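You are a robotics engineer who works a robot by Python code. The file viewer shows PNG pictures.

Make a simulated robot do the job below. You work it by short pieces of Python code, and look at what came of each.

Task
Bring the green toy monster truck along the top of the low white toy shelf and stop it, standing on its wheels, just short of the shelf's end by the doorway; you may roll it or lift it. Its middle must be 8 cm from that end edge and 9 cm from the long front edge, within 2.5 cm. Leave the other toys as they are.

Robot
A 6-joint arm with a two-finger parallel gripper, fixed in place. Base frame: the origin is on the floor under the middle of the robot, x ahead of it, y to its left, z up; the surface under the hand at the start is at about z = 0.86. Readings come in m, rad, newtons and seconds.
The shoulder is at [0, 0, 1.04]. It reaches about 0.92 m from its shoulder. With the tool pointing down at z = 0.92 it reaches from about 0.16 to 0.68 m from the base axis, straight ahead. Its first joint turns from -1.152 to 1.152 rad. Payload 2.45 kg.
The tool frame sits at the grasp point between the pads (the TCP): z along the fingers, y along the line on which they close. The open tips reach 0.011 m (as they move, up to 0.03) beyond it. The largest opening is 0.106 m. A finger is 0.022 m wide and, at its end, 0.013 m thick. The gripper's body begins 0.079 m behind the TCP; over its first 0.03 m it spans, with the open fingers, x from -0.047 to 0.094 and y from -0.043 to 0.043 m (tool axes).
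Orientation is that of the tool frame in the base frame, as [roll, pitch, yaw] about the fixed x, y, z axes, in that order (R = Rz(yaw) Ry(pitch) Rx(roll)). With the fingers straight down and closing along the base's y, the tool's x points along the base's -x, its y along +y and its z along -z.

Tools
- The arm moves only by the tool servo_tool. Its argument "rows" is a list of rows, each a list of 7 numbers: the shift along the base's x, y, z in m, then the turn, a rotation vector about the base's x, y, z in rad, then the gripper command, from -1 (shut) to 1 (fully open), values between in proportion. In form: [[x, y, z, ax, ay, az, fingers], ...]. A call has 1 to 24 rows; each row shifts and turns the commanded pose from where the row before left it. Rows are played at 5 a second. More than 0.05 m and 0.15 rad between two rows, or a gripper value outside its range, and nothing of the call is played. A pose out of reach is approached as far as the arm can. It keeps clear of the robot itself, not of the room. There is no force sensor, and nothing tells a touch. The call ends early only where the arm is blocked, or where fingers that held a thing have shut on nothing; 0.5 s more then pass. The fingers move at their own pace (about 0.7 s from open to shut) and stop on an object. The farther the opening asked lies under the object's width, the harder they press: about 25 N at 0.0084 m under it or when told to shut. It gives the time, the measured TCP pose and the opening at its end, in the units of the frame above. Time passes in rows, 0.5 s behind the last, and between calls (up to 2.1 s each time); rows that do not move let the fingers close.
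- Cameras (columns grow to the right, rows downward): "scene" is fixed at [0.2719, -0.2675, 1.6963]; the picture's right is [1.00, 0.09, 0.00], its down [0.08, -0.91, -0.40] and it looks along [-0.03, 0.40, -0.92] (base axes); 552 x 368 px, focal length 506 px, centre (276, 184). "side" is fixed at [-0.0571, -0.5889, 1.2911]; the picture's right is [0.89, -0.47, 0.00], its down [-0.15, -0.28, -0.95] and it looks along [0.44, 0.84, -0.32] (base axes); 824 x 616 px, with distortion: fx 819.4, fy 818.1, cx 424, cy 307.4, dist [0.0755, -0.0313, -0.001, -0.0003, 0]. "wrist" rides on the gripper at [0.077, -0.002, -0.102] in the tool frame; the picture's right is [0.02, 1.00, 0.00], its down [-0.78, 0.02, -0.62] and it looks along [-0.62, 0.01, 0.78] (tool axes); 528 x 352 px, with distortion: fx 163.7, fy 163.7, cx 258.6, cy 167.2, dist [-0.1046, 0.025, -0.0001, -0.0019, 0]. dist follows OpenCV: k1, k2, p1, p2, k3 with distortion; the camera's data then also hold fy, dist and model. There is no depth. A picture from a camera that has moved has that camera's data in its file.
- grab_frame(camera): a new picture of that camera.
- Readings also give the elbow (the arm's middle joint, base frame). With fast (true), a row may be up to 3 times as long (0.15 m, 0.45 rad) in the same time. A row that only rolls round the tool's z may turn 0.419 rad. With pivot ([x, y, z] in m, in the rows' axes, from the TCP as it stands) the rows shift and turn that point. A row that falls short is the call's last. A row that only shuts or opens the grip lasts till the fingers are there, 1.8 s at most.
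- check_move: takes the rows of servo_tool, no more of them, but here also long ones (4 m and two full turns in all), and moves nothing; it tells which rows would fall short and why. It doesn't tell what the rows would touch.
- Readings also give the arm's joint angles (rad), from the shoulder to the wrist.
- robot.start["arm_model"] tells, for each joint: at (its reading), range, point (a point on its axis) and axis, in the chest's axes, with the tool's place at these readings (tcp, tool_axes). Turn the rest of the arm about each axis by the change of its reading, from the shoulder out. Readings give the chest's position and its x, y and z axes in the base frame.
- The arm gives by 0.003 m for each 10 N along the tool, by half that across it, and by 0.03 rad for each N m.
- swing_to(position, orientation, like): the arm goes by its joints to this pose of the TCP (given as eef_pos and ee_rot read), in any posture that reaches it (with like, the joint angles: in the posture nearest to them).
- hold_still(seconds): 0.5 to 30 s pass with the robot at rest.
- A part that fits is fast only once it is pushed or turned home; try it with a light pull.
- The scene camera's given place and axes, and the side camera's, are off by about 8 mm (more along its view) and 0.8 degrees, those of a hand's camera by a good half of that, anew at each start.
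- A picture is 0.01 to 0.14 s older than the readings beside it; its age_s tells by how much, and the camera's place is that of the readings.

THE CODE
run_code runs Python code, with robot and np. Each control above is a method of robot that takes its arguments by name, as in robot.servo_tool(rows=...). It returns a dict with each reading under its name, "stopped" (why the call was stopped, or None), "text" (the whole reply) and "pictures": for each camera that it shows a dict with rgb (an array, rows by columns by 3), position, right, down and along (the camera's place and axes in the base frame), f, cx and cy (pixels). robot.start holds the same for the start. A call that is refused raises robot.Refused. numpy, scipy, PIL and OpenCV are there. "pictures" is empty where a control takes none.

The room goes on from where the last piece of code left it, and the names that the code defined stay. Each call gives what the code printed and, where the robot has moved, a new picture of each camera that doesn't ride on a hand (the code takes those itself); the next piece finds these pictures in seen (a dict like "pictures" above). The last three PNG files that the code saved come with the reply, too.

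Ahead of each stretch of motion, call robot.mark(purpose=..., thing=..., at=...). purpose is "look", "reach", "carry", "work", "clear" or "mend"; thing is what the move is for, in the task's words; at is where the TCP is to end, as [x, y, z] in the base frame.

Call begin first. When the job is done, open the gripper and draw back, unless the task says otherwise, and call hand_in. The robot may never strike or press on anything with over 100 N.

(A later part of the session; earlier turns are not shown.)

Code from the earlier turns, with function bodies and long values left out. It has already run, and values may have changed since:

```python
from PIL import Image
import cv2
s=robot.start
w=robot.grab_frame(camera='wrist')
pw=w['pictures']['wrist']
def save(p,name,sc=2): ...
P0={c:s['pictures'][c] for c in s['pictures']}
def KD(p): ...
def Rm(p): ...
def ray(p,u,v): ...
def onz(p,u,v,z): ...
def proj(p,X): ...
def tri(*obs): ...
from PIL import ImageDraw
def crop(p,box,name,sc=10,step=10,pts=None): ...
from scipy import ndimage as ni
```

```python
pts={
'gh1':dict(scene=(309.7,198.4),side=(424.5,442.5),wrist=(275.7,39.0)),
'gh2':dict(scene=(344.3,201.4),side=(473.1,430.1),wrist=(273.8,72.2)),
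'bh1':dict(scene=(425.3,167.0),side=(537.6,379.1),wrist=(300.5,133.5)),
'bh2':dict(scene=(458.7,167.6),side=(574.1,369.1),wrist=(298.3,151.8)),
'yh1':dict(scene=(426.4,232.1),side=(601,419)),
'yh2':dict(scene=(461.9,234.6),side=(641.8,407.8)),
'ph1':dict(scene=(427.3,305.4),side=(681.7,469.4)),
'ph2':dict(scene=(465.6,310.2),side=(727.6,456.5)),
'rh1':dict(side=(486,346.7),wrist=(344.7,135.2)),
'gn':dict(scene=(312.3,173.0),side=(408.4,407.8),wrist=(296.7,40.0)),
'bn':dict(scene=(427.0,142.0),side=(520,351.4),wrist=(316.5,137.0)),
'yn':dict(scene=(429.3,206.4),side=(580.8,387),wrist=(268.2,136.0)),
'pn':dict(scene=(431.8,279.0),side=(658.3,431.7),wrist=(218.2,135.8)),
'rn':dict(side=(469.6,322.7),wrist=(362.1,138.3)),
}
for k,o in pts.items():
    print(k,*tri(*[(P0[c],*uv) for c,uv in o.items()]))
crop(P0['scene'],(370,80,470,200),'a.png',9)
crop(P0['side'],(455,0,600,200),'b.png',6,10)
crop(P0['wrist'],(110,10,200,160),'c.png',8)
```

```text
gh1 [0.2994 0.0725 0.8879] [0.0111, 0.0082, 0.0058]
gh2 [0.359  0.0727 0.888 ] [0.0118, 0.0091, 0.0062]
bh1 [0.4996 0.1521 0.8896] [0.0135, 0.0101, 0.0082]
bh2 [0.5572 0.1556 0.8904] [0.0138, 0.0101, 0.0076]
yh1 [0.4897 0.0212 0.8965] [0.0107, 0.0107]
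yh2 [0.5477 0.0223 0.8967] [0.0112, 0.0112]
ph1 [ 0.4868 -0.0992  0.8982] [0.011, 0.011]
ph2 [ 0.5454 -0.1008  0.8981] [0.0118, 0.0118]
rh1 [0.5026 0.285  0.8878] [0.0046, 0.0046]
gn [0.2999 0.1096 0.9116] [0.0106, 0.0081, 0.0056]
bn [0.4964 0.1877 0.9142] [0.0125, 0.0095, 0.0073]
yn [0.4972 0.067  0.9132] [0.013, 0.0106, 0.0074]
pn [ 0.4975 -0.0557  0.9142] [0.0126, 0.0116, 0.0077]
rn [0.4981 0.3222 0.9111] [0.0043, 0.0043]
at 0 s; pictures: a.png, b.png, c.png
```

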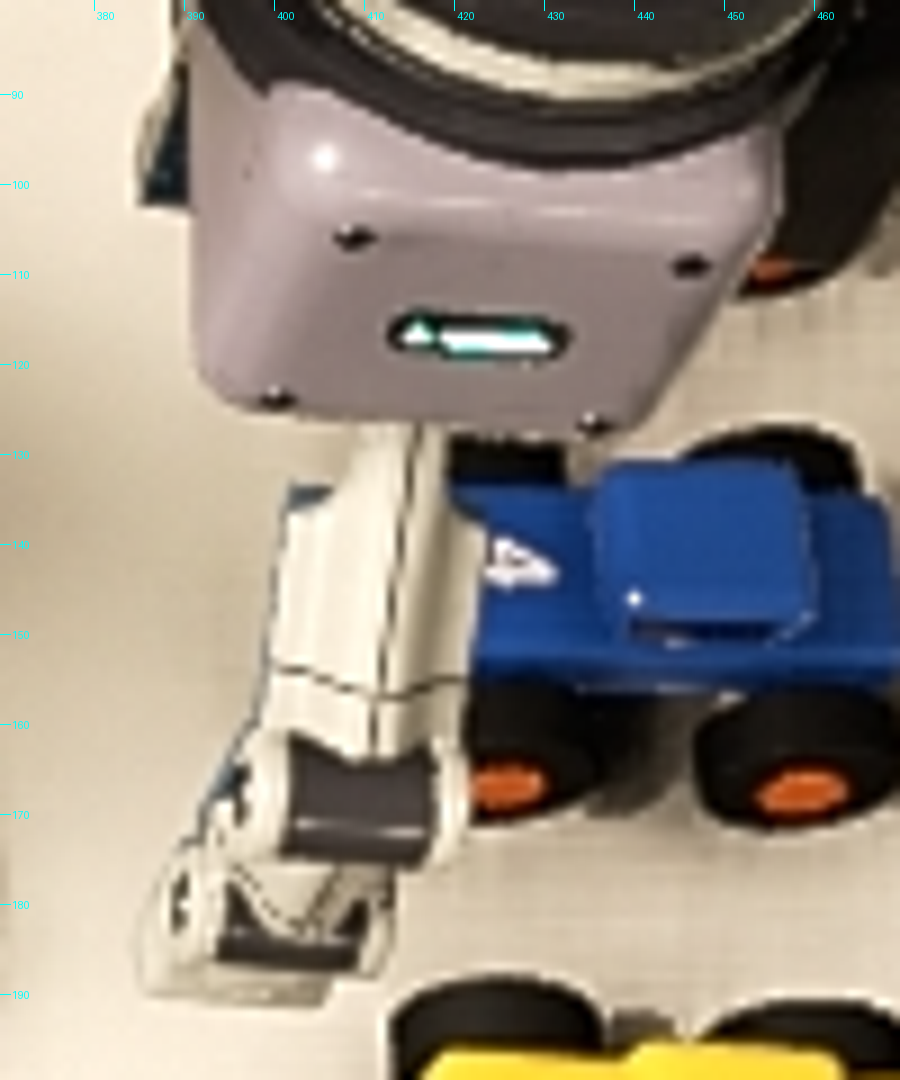

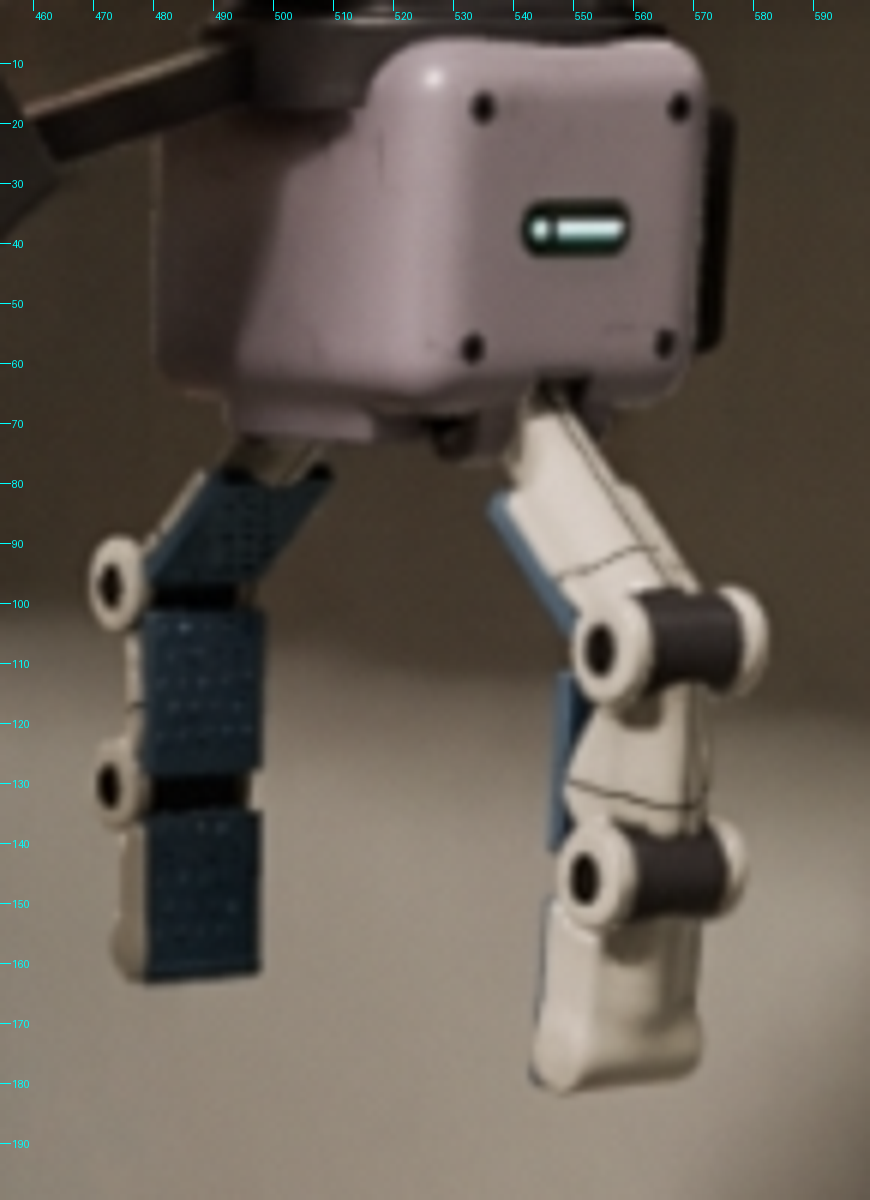

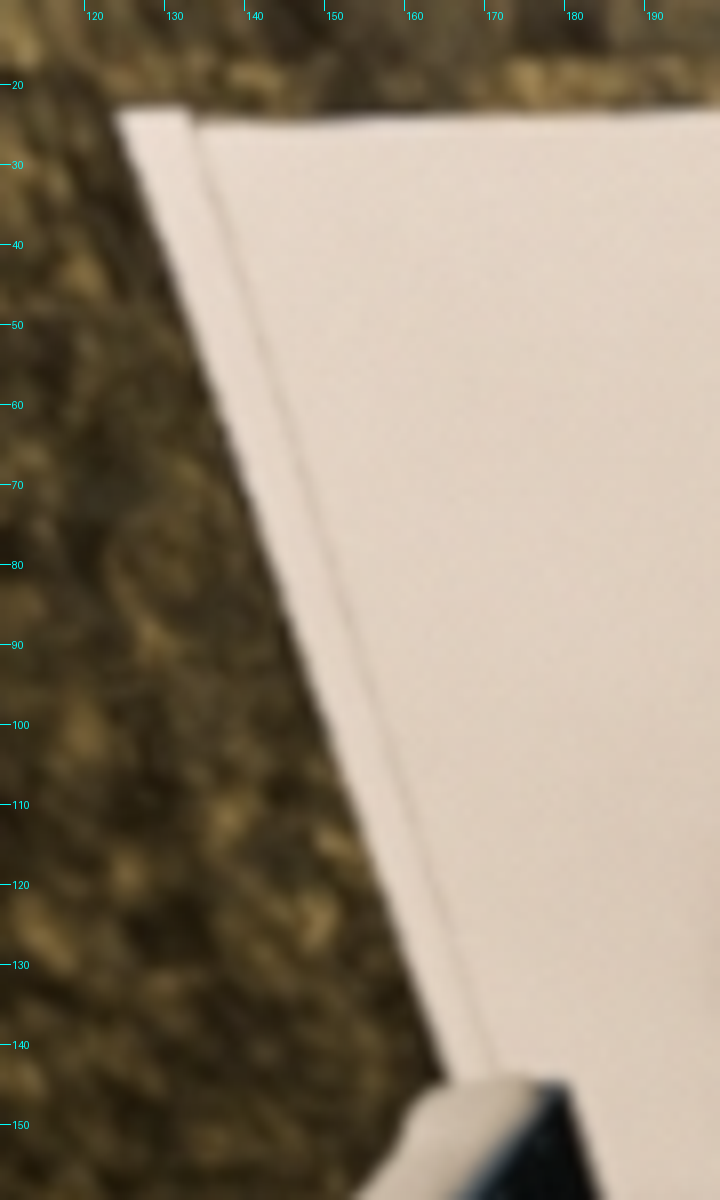

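```python
from scipy.optimize import least_squares
from scipy.spatial.transform import Rotation as Rot
tcp0=np.array(s['eef_pos'])
def adj(p,d):
    q=dict(p);R=Rot.from_rotvec(d[3:]).as_matrix()
    q['position']=np.array(p['position'])+d[:3]
    for k in('right','down','along'):q[k]=R@np.array(p[k])
    return q
cams=['scene','side','wrist']
keys=list(pts)
X0=np.array([tri(*[(P0[c],*uv) for c,uv in pts[k].items()])[0] for k in keys])
def sd(x,y):return (430+x/4-.5,290+y/4-.5)
edges_front=[('side',sd(0,818)),('side',sd(482,1300)),('side',(180.3,247.8)),('wrist',(140,24.5)),('wrist',(195,23.2)),('wrist',(260,23)),('wrist',(330,26.8)),('scene',(277.5,366.3)),('scene',(304.7,39.7))]
edges_end=[('side',sd(985,1302)),('side',sd(1574,1060)),('wrist',(123.8,23.3)),('wrist',(165.5,143)),('wrist',(143.3,80))]
edges_seam=[('side',sd(770,1300)),('side',sd(1574,987)),('wrist',(133.6,25)),('wrist',(171.5,143))]
def unpack(x):
    C={c:adj(P0[c],x[6*i:6*i+6]) for i,c in enumerate(cams)}
    XY=x[18:18+2*len(keys)].reshape(-1,2);g=x[18+2*len(keys):]
    return C,XY,g
def res(x):
    C,XY,g=unpack(x);r=[]
    zh,zn,h,xf,ye,ys,ang,ux,uy,uz,lx,ly,lz,sx,sy,sz1,sz2=g
    for k,xy in zip(keys,XY):
        for c,uv in pts[k].items(): r+=list((proj(C[c],[*xy,zn if k[1]=='n' else zh])[0]-uv)/0.5)
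    def ob(off,c,uv,sg=0.7): r.extend((proj(C[c],tcp0+off)[0]-uv)/sg)
    ob([ux,-uy,uz],'side',(554.3,107.6));ob([ux,-uy,uz],'scene',(395.5,168));ob([ux,-uy,uz],'wrist',(101.5,215.4))
    ob([lx,-ly,lz],'side',(551.8,145.8));ob([lx,-ly,lz],'scene',(389.5,179.7));ob([lx,-ly,lz],'wrist',(141.3,170))
    ob([ux,uy,uz],'side',(472.8,97.2));ob([ux,uy,uz],'wrist',(397,217))
    ob([lx,ly,lz],'side',(472.7,130.6));ob([lx,ly,lz],'wrist',(362.3,171.7))
    ob([-.011,.053,-.011],'side',(478.5,163.2),1.5);ob([.011,.053,-.011],'side',(497.8,161.5),1.5)
    ob([-.011,.053,-.011],'wrist',(325.5,146.5),2);ob([-.011,-.053,-.011],'wrist',(179.8,144.8),2)
    for o,a,b in [([-sx,sy,sz1],(535,17.4),(408.7,106)),([sx,sy,sz1],(567.7,17.3),(446.3,109)),([-sx,sy,sz2],(533.1,57.4),(400.2,123.8)),([sx,sy,sz2],(565.2,56.7),(435.5,126.8))]:
        ob(o,'side',a);ob(o,'scene',b)
    for c,uv in edges_front:
        X=onz(C[c],*uv,h);r.append((X[0]+ang*X[1]-xf)/0.002)
    for E,y in((edges_end,ye),(edges_seam,ys)):
      for c,uv in E:
        X=onz(C[c],*uv,h);r.append((X[1]-ang*(X[0]-.36)-y)/0.0015)
    for i,k in enumerate((1,1,.55)):
        r+=list(x[6*i:6*i+3]/(0.007*k))+list(x[6*i+3:6*i+6]/(0.011*k))
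    return np.array(r)
x0=np.r_[np.zeros(18),X0[:,:2].ravel(),.88,.905,.86,.273,-.22,-.2,0,-.014,.062,.05,-.014,.062,.02,.018,-.043,.12,.09]
sol=least_squares(res,x0,x_scale=0.01)
C,XY,g=unpack(sol.x)
cov=np.linalg.inv(sol.jac.T@sol.jac)
print(sol.cost,len(sol.fun));print(sol.x[:18].reshape(3,6));print(dict(zip(keys,XY)));print(g);print(np.sqrt(np.diag(cov))[-17:]);print(np.round(sol.fun,1))
```

```text
17.81377203300218 152
[[-0.0024  0.0119 -0.0052  0.0084 -0.0113  0.0029]
 [ 0.0007 -0.0117  0.0014 -0.0024  0.0007 -0.0044]
 [ 0.0049  0.0035 -0.0108  0.005   0.0012 -0.0056]]
{'gh1': array([0.3075, 0.0824]), 'gh2': array([0.3675, 0.0825]), 'bh1': array([0.5101, 0.1627]), 'bh2': array([0.5696, 0.1668]), 'yh1': array([0.508 , 0.0394]), 'yh2': array([0.568 , 0.0404]), 'ph1': array([ 0.506, -0.084]), 'ph2': array([ 0.5662, -0.0858]), 'rh1': array([0.512 , 0.2865]), 'gn': array([0.3077, 0.1196]), 'bn': array([0.5075, 0.1994]), 'yn': array([0.5072, 0.0764]), 'pn': array([ 0.5074, -0.0474]), 'rn': array([0.5069, 0.3226])}
[ 0.8795  0.904   0.8585  0.2796 -0.2201 -0.2014  0.0014 -0.0125  0.0666
  0.0523 -0.0123  0.0656  0.0203  0.017  -0.0388  0.1237  0.0918]
[0.0024 0.0023 0.0027 0.0015 0.0021 0.002  0.0035 0.0006 0.0007 0.0009
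 0.0006 0.0007 0.0009 0.0003 0.0009 0.0012 0.0011]
[-0.2 -0.3 -0.2  0.  -0.4  0.5 -0.3 -0.3  0.   0.1 -0.2  0.4  0.  -0.4
  0.2 -0.1 -0.2 -0.5 -0.2  0.  -0.1  0.2  0.   0.8 -0.2 -0.1  0.2 -0.1
 -0.1  0.   0.1 -0.1  0.2  0.  -0.1  0.2 -0.2 -0.2  0.2  0.  -0.1 -0.
 -0.1  0.1 -0.4  0.   0.3  0.   0.3  0.   0.1  0.4 -0.1  0.3  0.5  0.2
 -0.1  0.1  0.1 -0.2  0.1 -0.   0.3  0.5 -0.2 -0.3  0.2 -0.5 -0.1  0.
 -0.1  0.2  0.2  0.1  0.5 -0.3  0.  -0.3 -0.1  0.3 -0.5  0.3  0.1 -0.1
 -0.3 -0.5  0.   0.  -0.2 -0.3 -0.2  0.5  0.7  0.3  0.3  0.4 -0.2 -0.2
  0.8 -0.2 -0.  -0.1 -0.2 -0.2  0.   0.  -0.3 -0.   0.   0.1  0.1  0.1
  0.2 -0.1  0.1 -0.   0.5  0.6  0.1  0.5  0.6  0.4  0.6 -1.8 -1.4 -0.2
  0.   0.5 -0.  -0.3  0.3 -0.5  0.4 -0.2 -0.3  1.7 -0.7  0.8 -1.   0.3
  0.1 -1.7  0.2 -0.2  0.1 -0.4  1.3  0.9 -2.8  0.8  0.2 -0.9]
at 0 s; pictures: none, as the robot has not moved
```

```python
h=0.859
def model(c,yaw=0,z0=h):
    L=[]
    def box(x0,x1,w,za,zb):
        for z in(za,zb): L.append(np.array([[x0,-w,z],[x1,-w,z],[x1,w,z],[x0,w,z],[x0,-w,z]]))
        for x in(x0,x1):
            for y in(-w,w):L.append(np.array([[x,y,za],[x,y,zb]]))
    box(-.047,.047,.021,.029,.045);box(-.013,.025,.018,.045,.060)
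    t=np.linspace(0,2*np.pi,30)
    for x in(-.03,.03):
        for y in(-.036,.036):L.append(np.c_[x+.02*np.cos(t),y+0*t,.02+.02*np.sin(t)])
    R=Rot.from_rotvec([0,0,yaw]).as_matrix()
    return [l@R.T+[c[0],c[1],z0] for l in L]
def overlay(p,L,name,sc=8,m=15):
    uv=[proj(p,l) for l in L];a=np.vstack(uv)
    box=tuple(int(v) for v in(*(a.min(0)-m),*(a.max(0)+m)))
    im=Image.fromarray(np.asarray(p['rgb']).astype(np.uint8)).crop(box);im=im.resize((im.width*sc,im.height*sc),Image.BICUBIC)
    d=ImageDraw.Draw(im)
    for l in uv:d.line([tuple((q-box[:2]+.5)*sc) for q in l],fill='magenta')
    im.save(name)
M=model((.3375,.1196))
for c,n in zip(cams,'abc'):overlay(C[c],M,n+'.png',9)
print(robot.check_move(rows=[[.3375-.389,.1196-.0453,.922-1.1766,0,0,0,0],[0,0,.04,0,0,0,0],[.032,-.26,0,0,0,0,0],[0,0,-.04,0,0,0,0]])['text'])
```

```text
every row is in reach
at 0 s; pictures: scene, side, a.png, b.png, c.png
```

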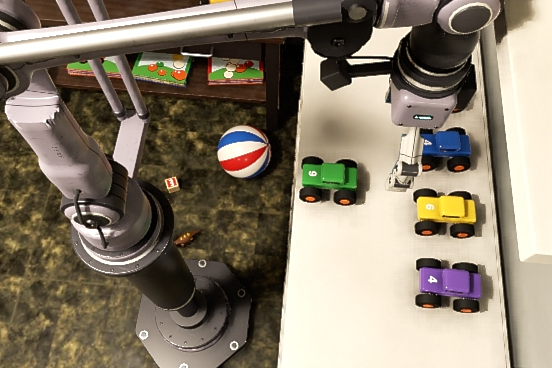

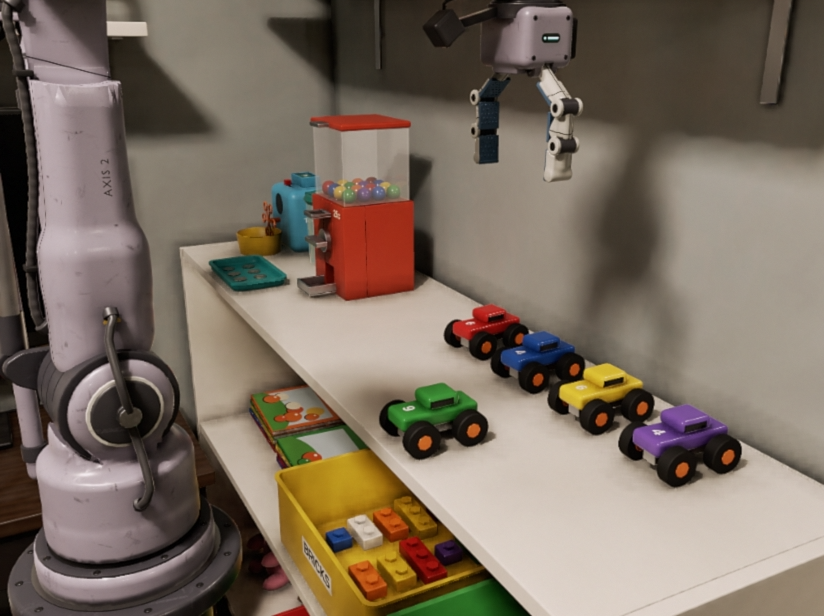

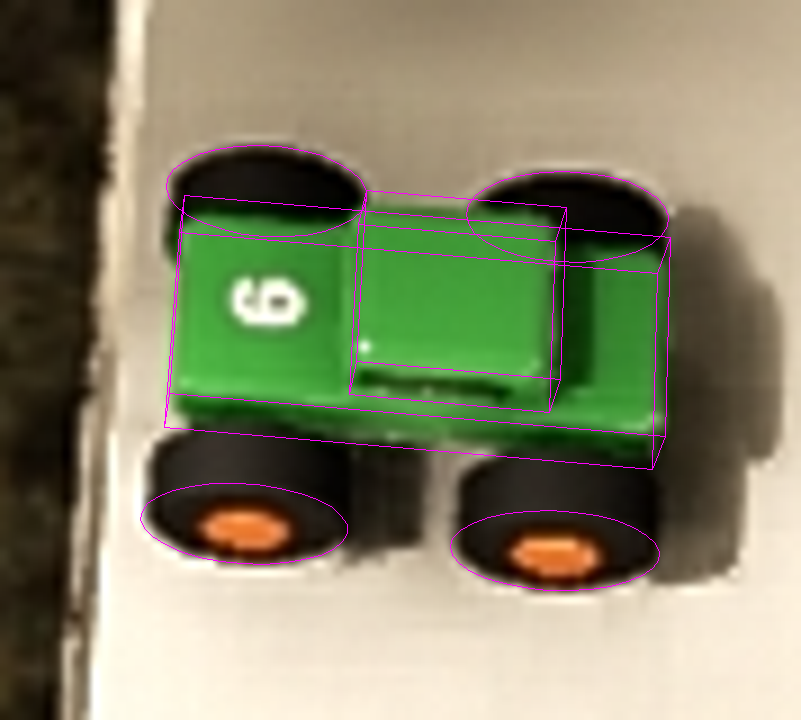

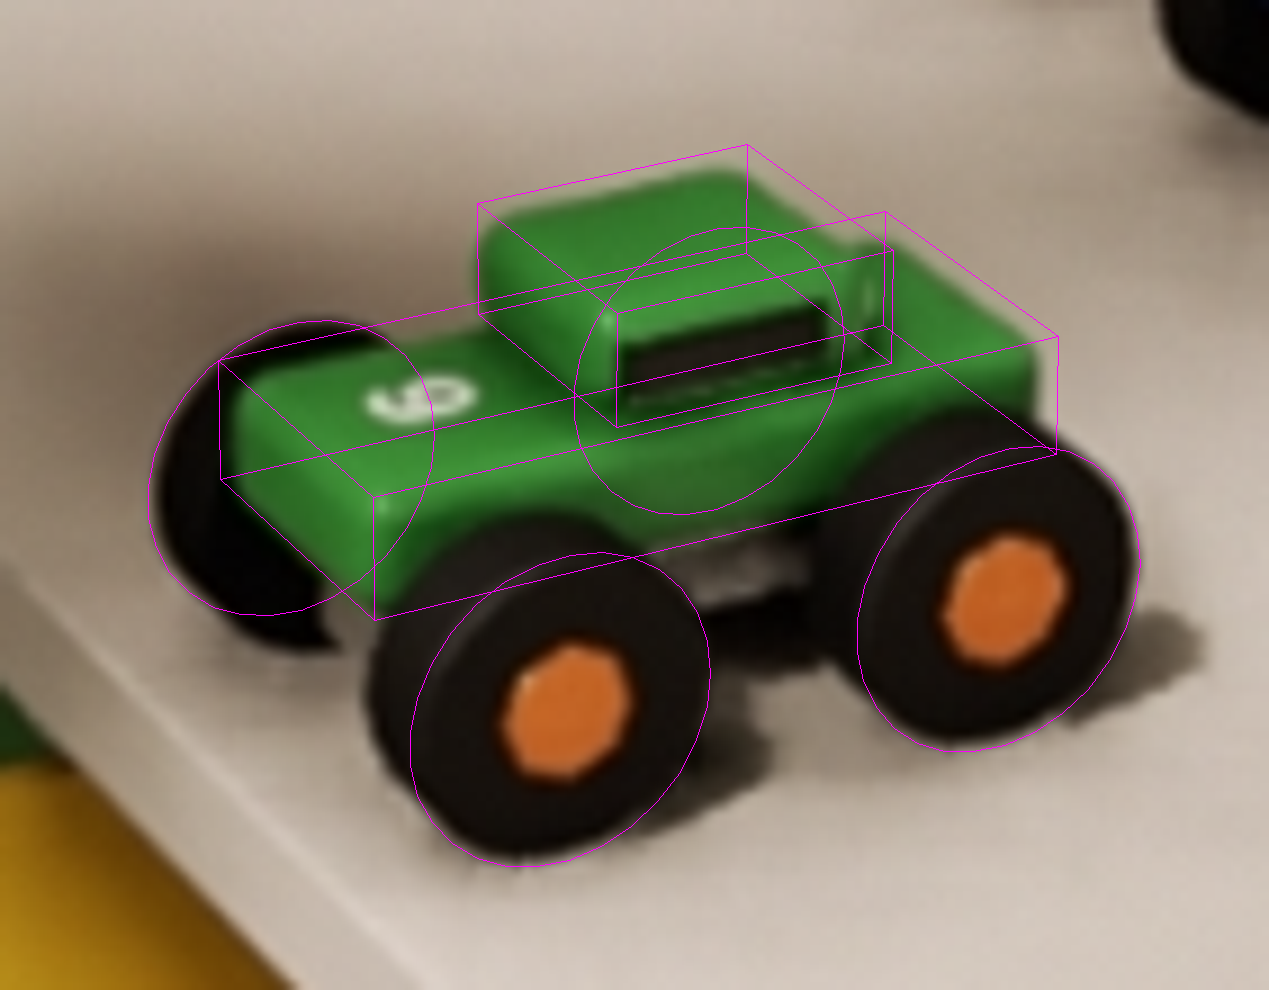

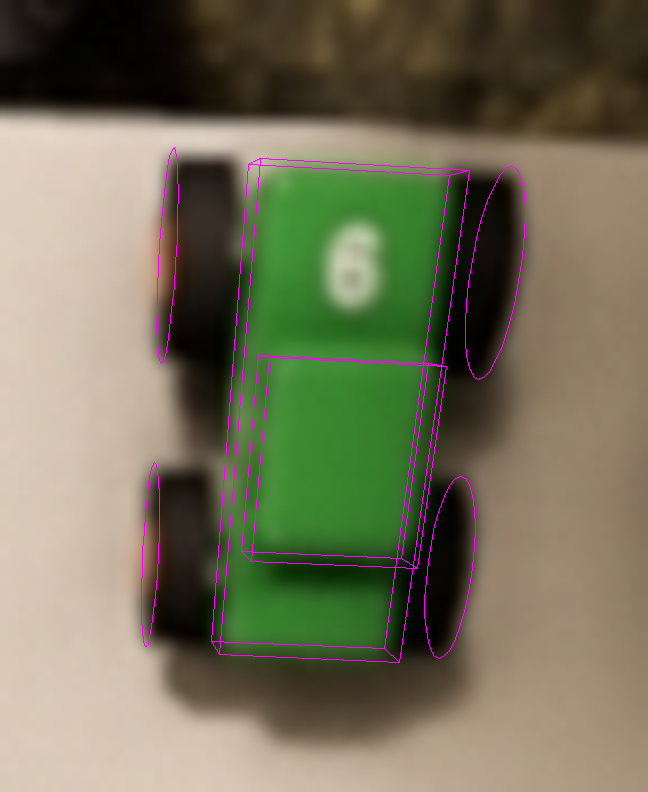

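```python
cmd=tcp0.copy()
def play(path,grips):
    global cmd
    rows=[];p=cmd.copy()
    for q,gv in zip(path,grips):
        rows.append([*map(float,q-p),0,0,0,float(gv)]);p=np.array(q)
    r=robot.servo_tool(rows=rows);cmd=p;print(r['text']);return r
def bez(P,n):
    t=np.arange(1,n+1)/n;t=t*t*(3-2*t);t=t[:,None];P=np.array(P)
    return (1-t)**3*P[0]+3*(1-t)**2*t*P[1]+3*(1-t)*t*t*P[2]+t**3*P[3]
goal=np.array([.3375,.119,.972])
robot.mark(purpose='reach',thing='green toy monster truck',at=goal.tolist())
n=11
r=play(bez([cmd,cmd+(goal-cmd)*[.5,.5,.3],goal+[0,0,.06],goal],n),np.interp(np.arange(n),[-1,7],[1,.22]))
w1=robot.grab_frame(camera='wrist')['pictures']['wrist'];s1=robot.grab_frame(camera='side')['pictures']['side']
D=sol.x[:18].reshape(3,6)
overlay(adj(w1,D[2]),model((.3375,.119)),'a.png',4,40)
crop(s1,(370,260,510,470),'b.png',6)
```

```text
clock: 2.7
eef_pos: [0.3387, 0.1181, 0.9722]
ee_rot: [-3.14, -0.004, 3.14]
finger_gap: 0.0648
joint angles: [-0.339, 0.051, 0.0, 2.135, 0.0, 1.574, 0.34]
elbow: [0.0161, 0.0033, 1.3528]
joints allow a turn about the tool's z of: [2.618, -3.316]
chest position: [-0.0002, 0.0002, 1.0394]
chest axes: [[1.0, 0.0, 0.0], [0.0, 1.0, 0.0], [0.0, 0.0, 1.0]]
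at 3 s; pictures: scene, side, a.png, b.png
```

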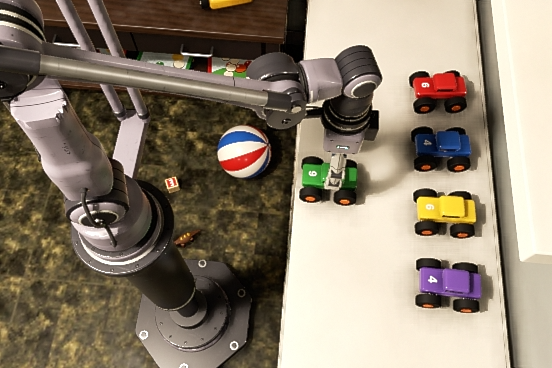

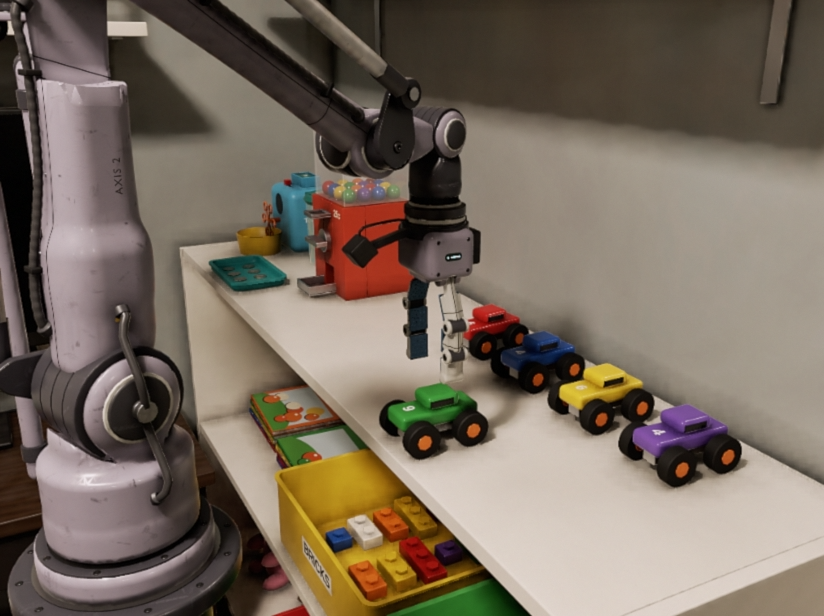

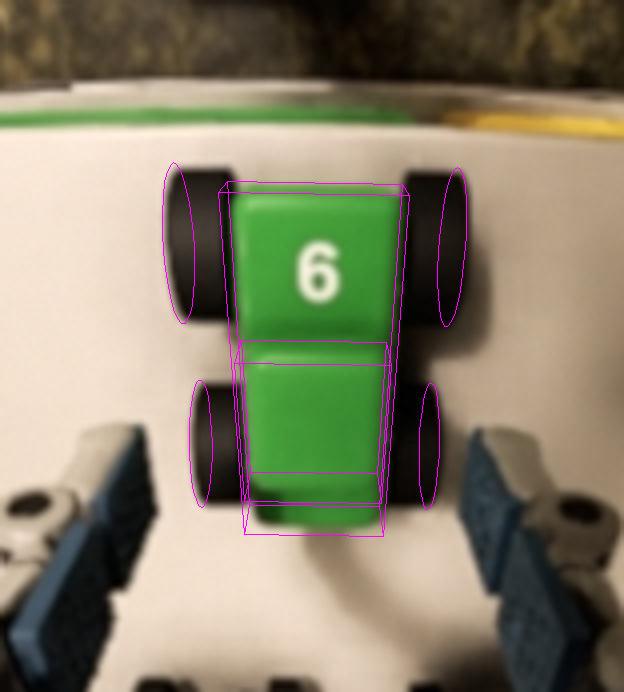

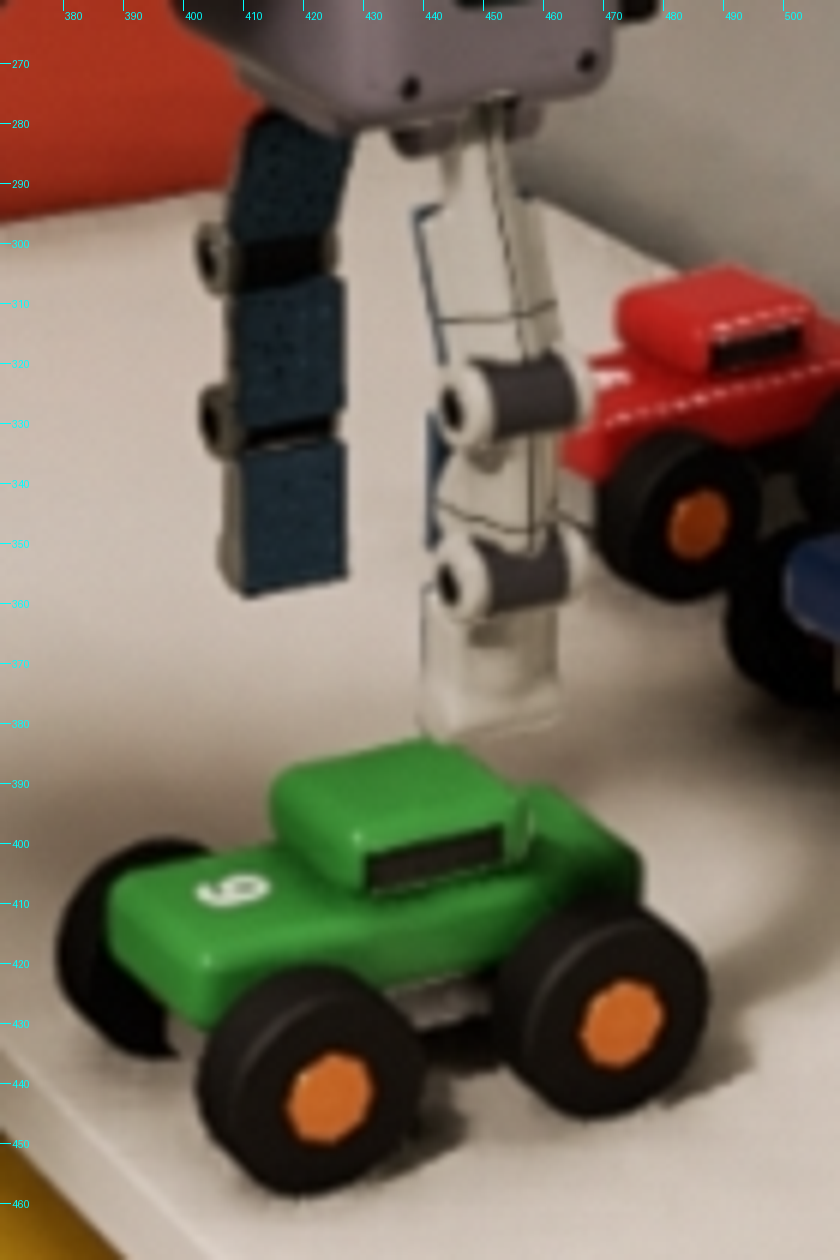

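```python
t1=np.array(r['eef_pos'])
def ony(p,u,v,y):
    o,d=ray(p,u,v);return o+d*(y-o[1])/d[1]
print([ony(C['side'],*uv,t1[1]+.0324)-t1 for uv in[(410,359.3),(427.5,355.7)]])
print(ony(C['side'],403.7,302.3,t1[1]+.046)-t1,ony(C['side'],444.8,327.5,t1[1]-.046)-t1)
print(ony(C['side'],404.3,329.5,t1[1]+.045)-t1,ony(C['side'],444.5,356.6,t1[1]-.045)-t1)
print(w1['position'])
```

```text
[array([-0.0132,  0.0324, -0.0261]), array([ 0.0088,  0.0324, -0.026 ])]
[-0.0137  0.046   0.0367] [-0.0137 -0.046   0.0369]
[-0.0137  0.045   0.0051] [-0.0131 -0.045   0.0049]
[0.2617 0.1178 1.0737]
at 3 s; pictures: none, as the robot has not moved
```

```python
goal=np.array([.3375,.1195,.9225])
robot.mark(purpose='reach',thing='green toy monster truck',at=goal.tolist())
path=list(bez([cmd,cmd+(goal-cmd)/3,cmd+(goal-cmd)*2/3,goal],5))+[goal,goal]
r=play(path,[.22]*6+[-1])
w2=robot.grab_frame(camera='wrist')['pictures']['wrist'];s2=robot.grab_frame(camera='side')['pictures']['side']
save(w2,'a.png',2)
crop(s2,(370,320,510,470),'b.png',6)
```

```text
clock: 5.0
eef_pos: [0.3383, 0.1195, 0.9228]
ee_rot: [-3.14, -0.004, 3.14]
finger_gap: 0.0401
joint angles: [-0.34, 0.166, 0.0, 2.335, 0.0, 1.574, 0.342]
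elbow: [0.0488, 0.0187, 1.3492]
joints allow a turn about the tool's z of: [2.618, -3.316]
chest position: [-0.0002, 0.0002, 1.0394]
chest axes: [[1.0, 0.0, 0.0], [0.0, 1.0, 0.0], [0.0, 0.0, 1.0]]
at 5 s; pictures: scene, side, a.png, b.png
```

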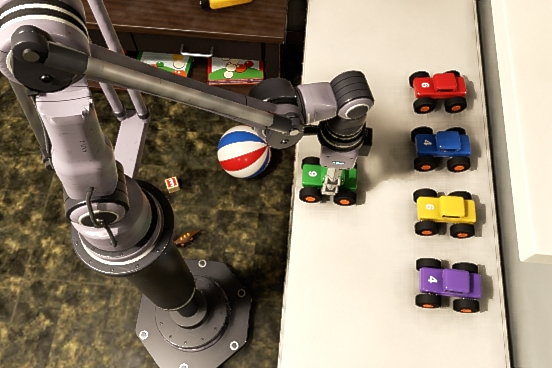

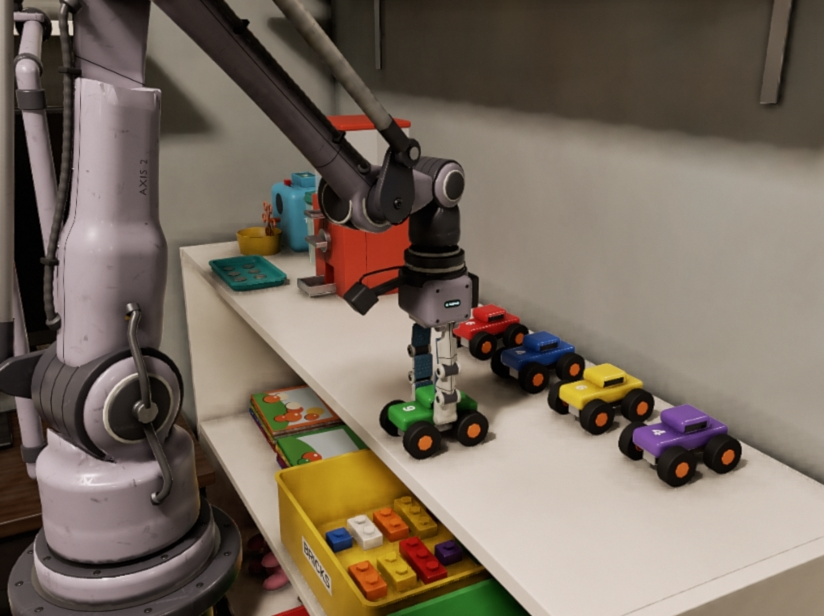

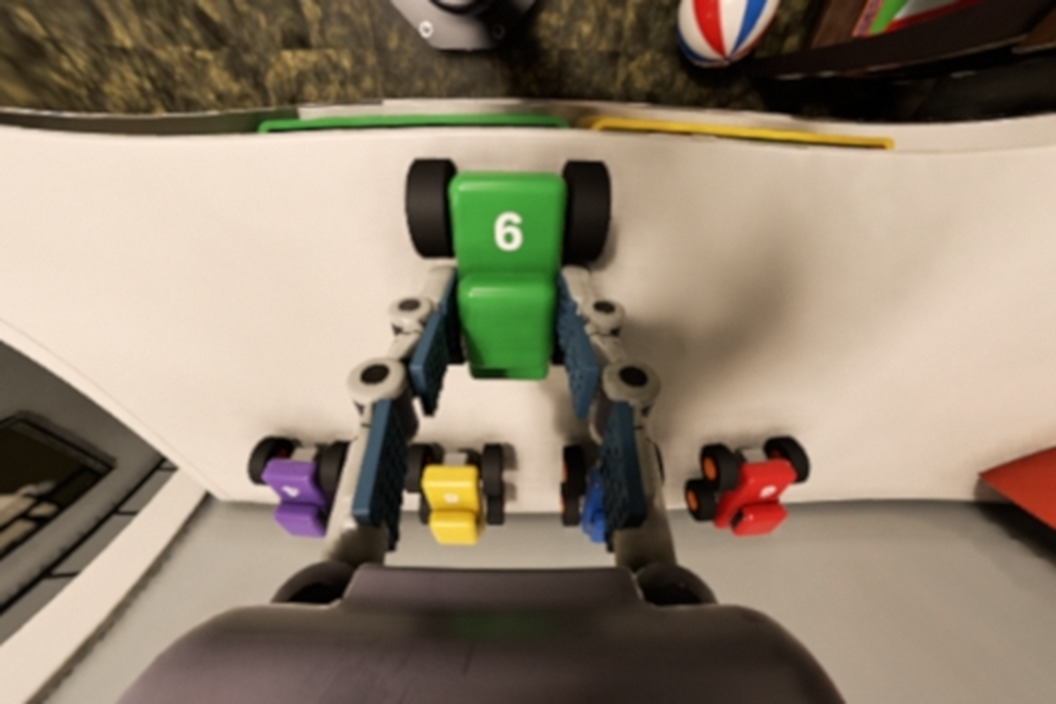

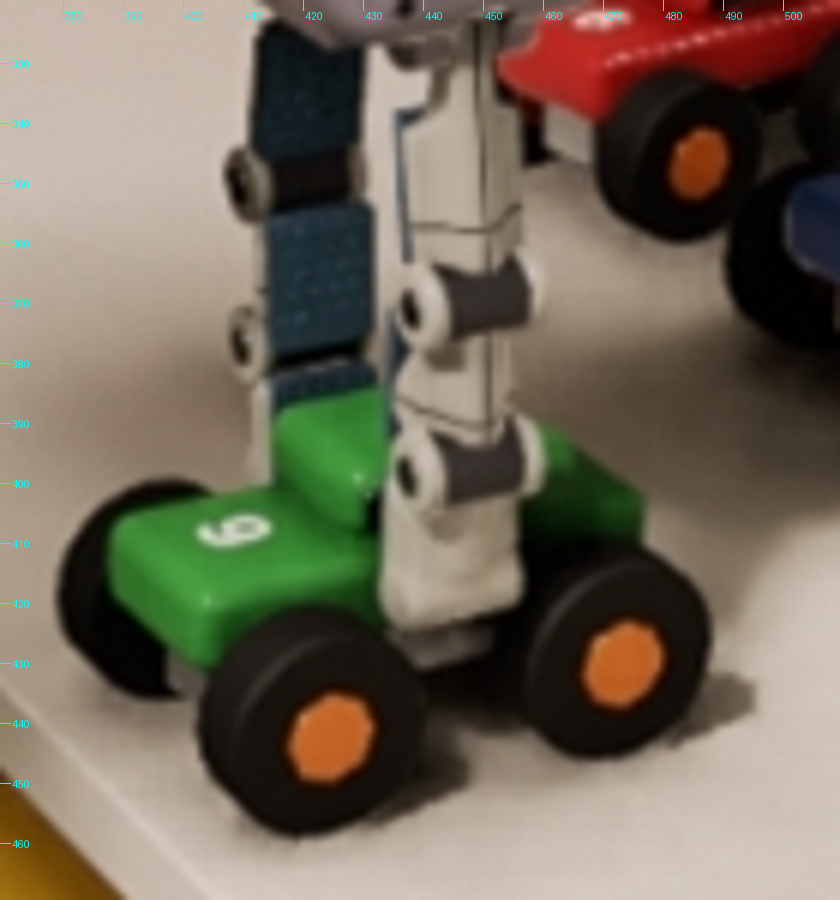

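```python
goal=np.array([.3697,-.140,.9227])
robot.mark(purpose='carry',thing='green toy monster truck',at=goal.tolist())
n=18
r=play(bez([cmd,cmd+[0,0,.055],goal+[0,0,.055],goal],n),[-1]*n)
w3=robot.grab_frame(camera='wrist')['pictures']['wrist'];s3=robot.grab_frame(camera='side')['pictures']['side']
crop(w3,(100,30,360,260),'a.png',5,20)
overlay(adj(s3,D[1]),model((.3697,-.140)),'b.png',6,30)
```

```text
clock: 8.9
eef_pos: [0.3709, -0.1409, 0.923]
ee_rot: [-3.139, -0.004, 3.14]
finger_gap: 0.0401
joint angles: [0.36, 0.265, 0.0, 2.302, -0.003, 1.573, -0.356]
elbow: [0.076, -0.0295, 1.3433]
joints allow a turn about the tool's z of: [3.316, -2.618]
chest position: [-0.0002, 0.0002, 1.0394]
chest axes: [[1.0, 0.0, 0.0], [0.0, 1.0, 0.0], [0.0, 0.0, 1.0]]
at 9 s; pictures: scene, side, a.png, b.png
```

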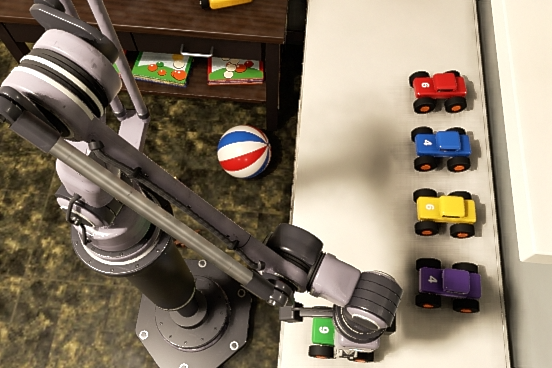

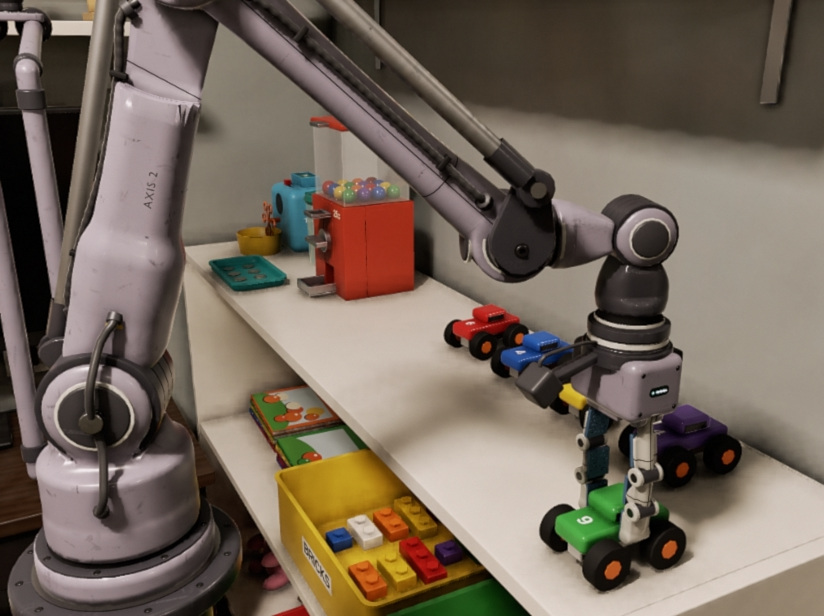

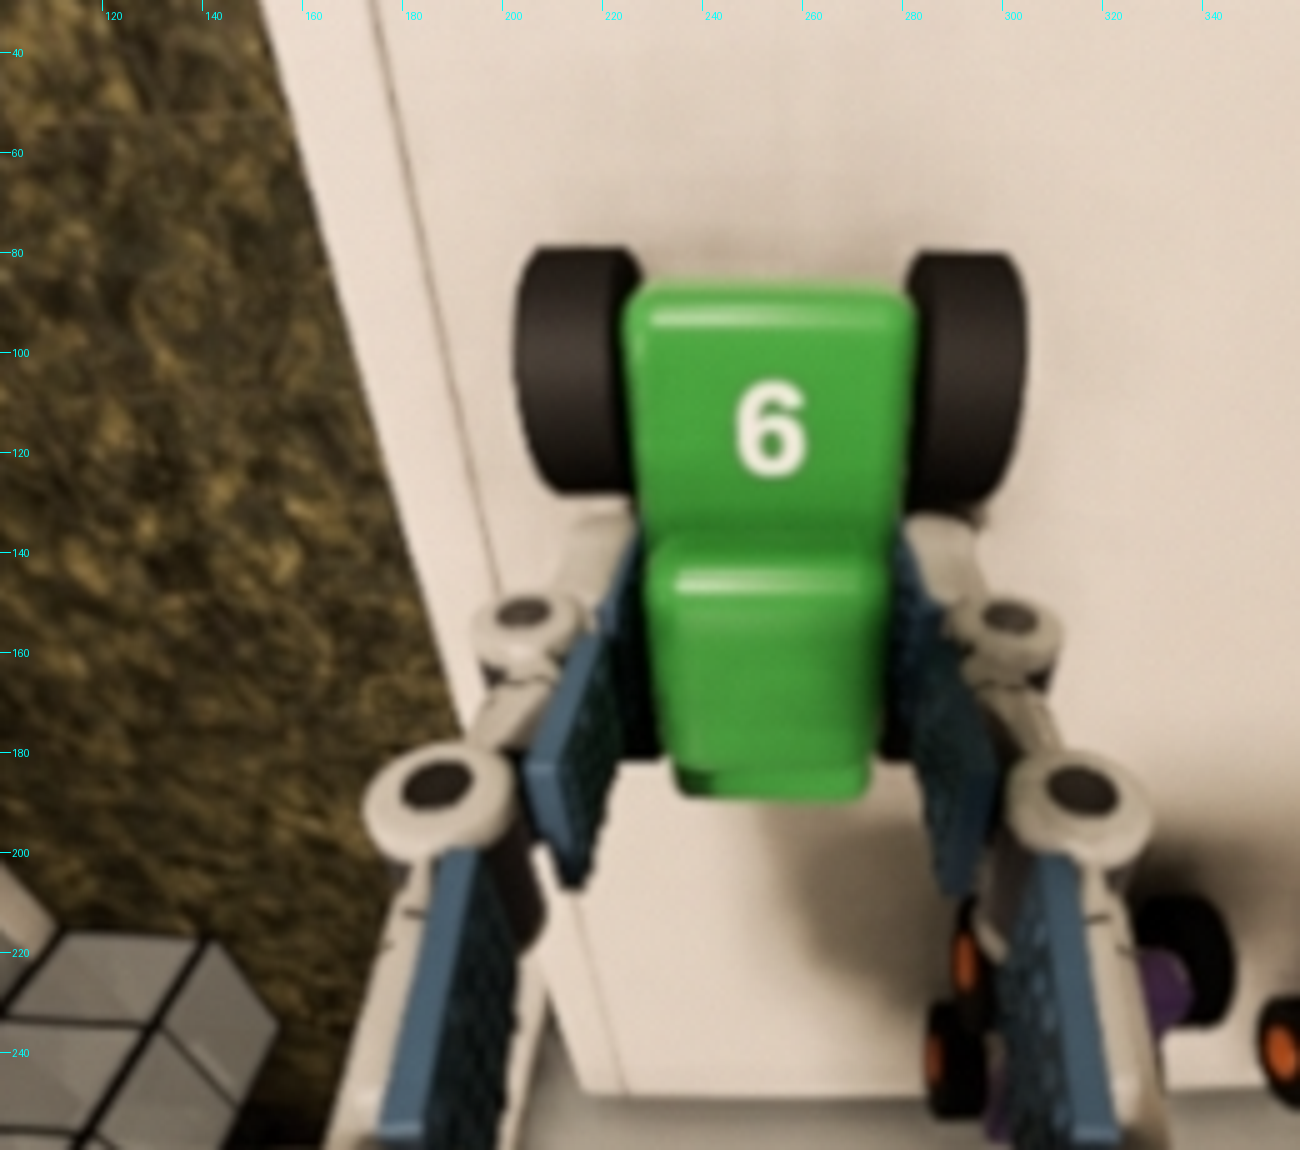

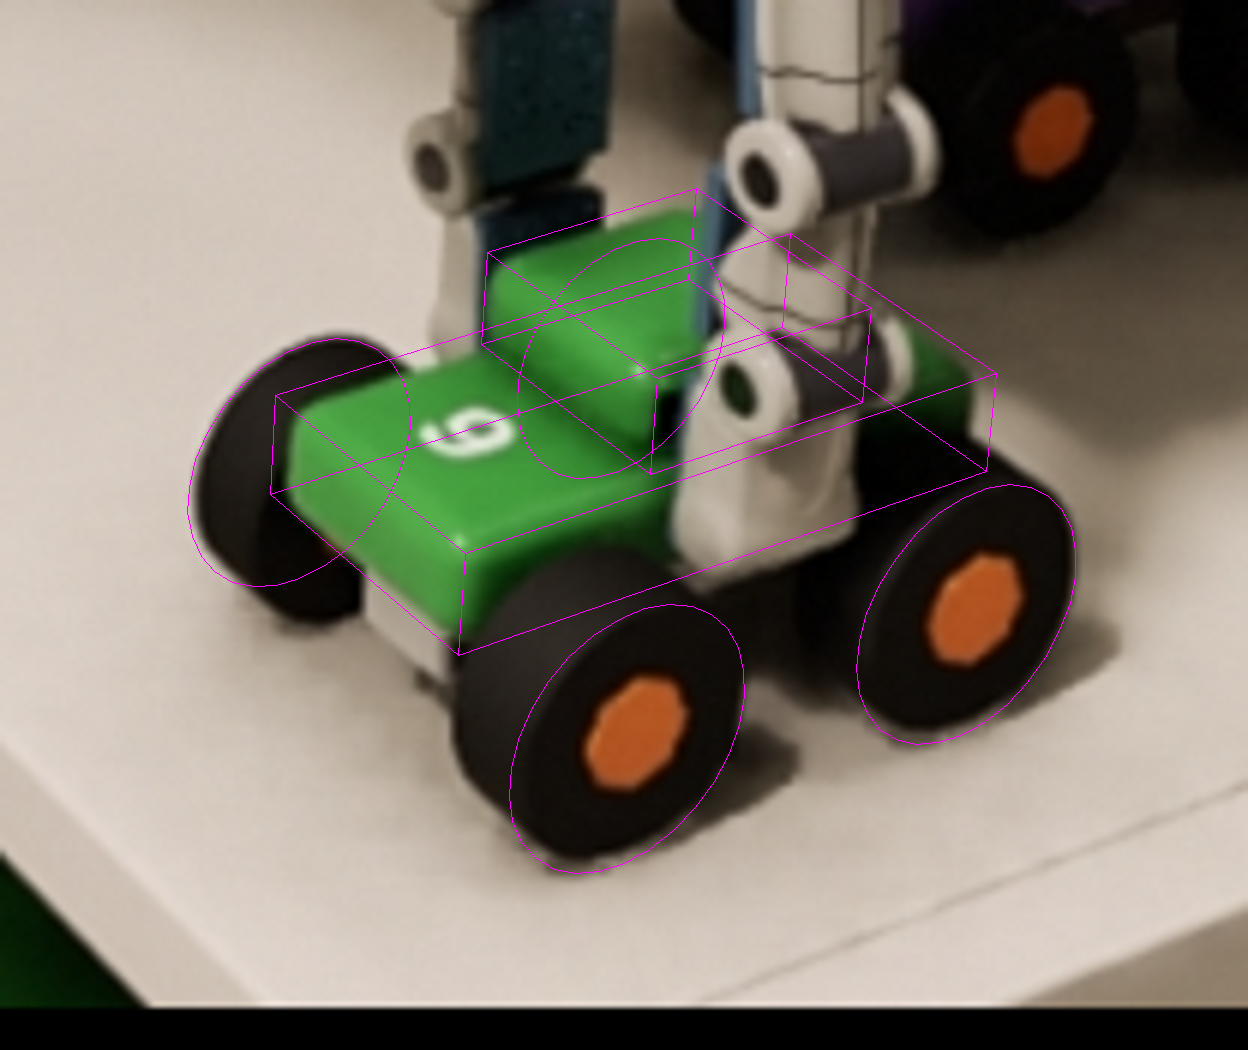

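```python
W=adj(w3,D[2])
e=[onz(W,*uv,h) for uv in[(151.5,30),(169.5,100),(192.5,176)]];nn=onz(W,253.8,115.2,h+.045)
print(e,nn)
de=nn[1]-np.mean([q[1] for q in e]);print('from end',de)
if abs(de-.08)<.008:
    goal=cmd+[0,0,.13]
    robot.mark(purpose='clear',thing='green toy monster truck',at=goal.tolist())
    path=[cmd.copy()]+list(bez([cmd,cmd+(goal-cmd)/3,cmd+(goal-cmd)*2/3,goal],8))
    r=play(path,[.25,.4,.6,.8,1,1,1,1,1])
    w4=robot.grab_frame(camera='wrist')['pictures']['wrist']
    crop(w4,(100,0,360,230),'a.png',5,20)
```

```text
[array([ 0.2871, -0.2193,  0.859 ]), array([ 0.3411, -0.2202,  0.859 ]), array([ 0.4361, -0.2195,  0.859 ])] [ 0.3396 -0.1396  0.904 ]
from end 0.08004597186136586
clock: 11.3
eef_pos: [0.3707, -0.1383, 1.0533]
ee_rot: [-3.139, -0.004, 3.14]
finger_gap: 0.1059
joint angles: [0.356, 0.054, 0.0, 1.822, -0.003, 1.573, -0.354]
elbow: [0.0144, -0.0059, 1.352]
joints allow a turn about the tool's z of: [3.316, -2.618]
chest position: [-0.0002, 0.0002, 1.0394]
chest axes: [[1.0, 0.0, 0.0], [0.0, 1.0, 0.0], [0.0, 0.0, 1.0]]
at 11 s; pictures: scene, side, a.png
```

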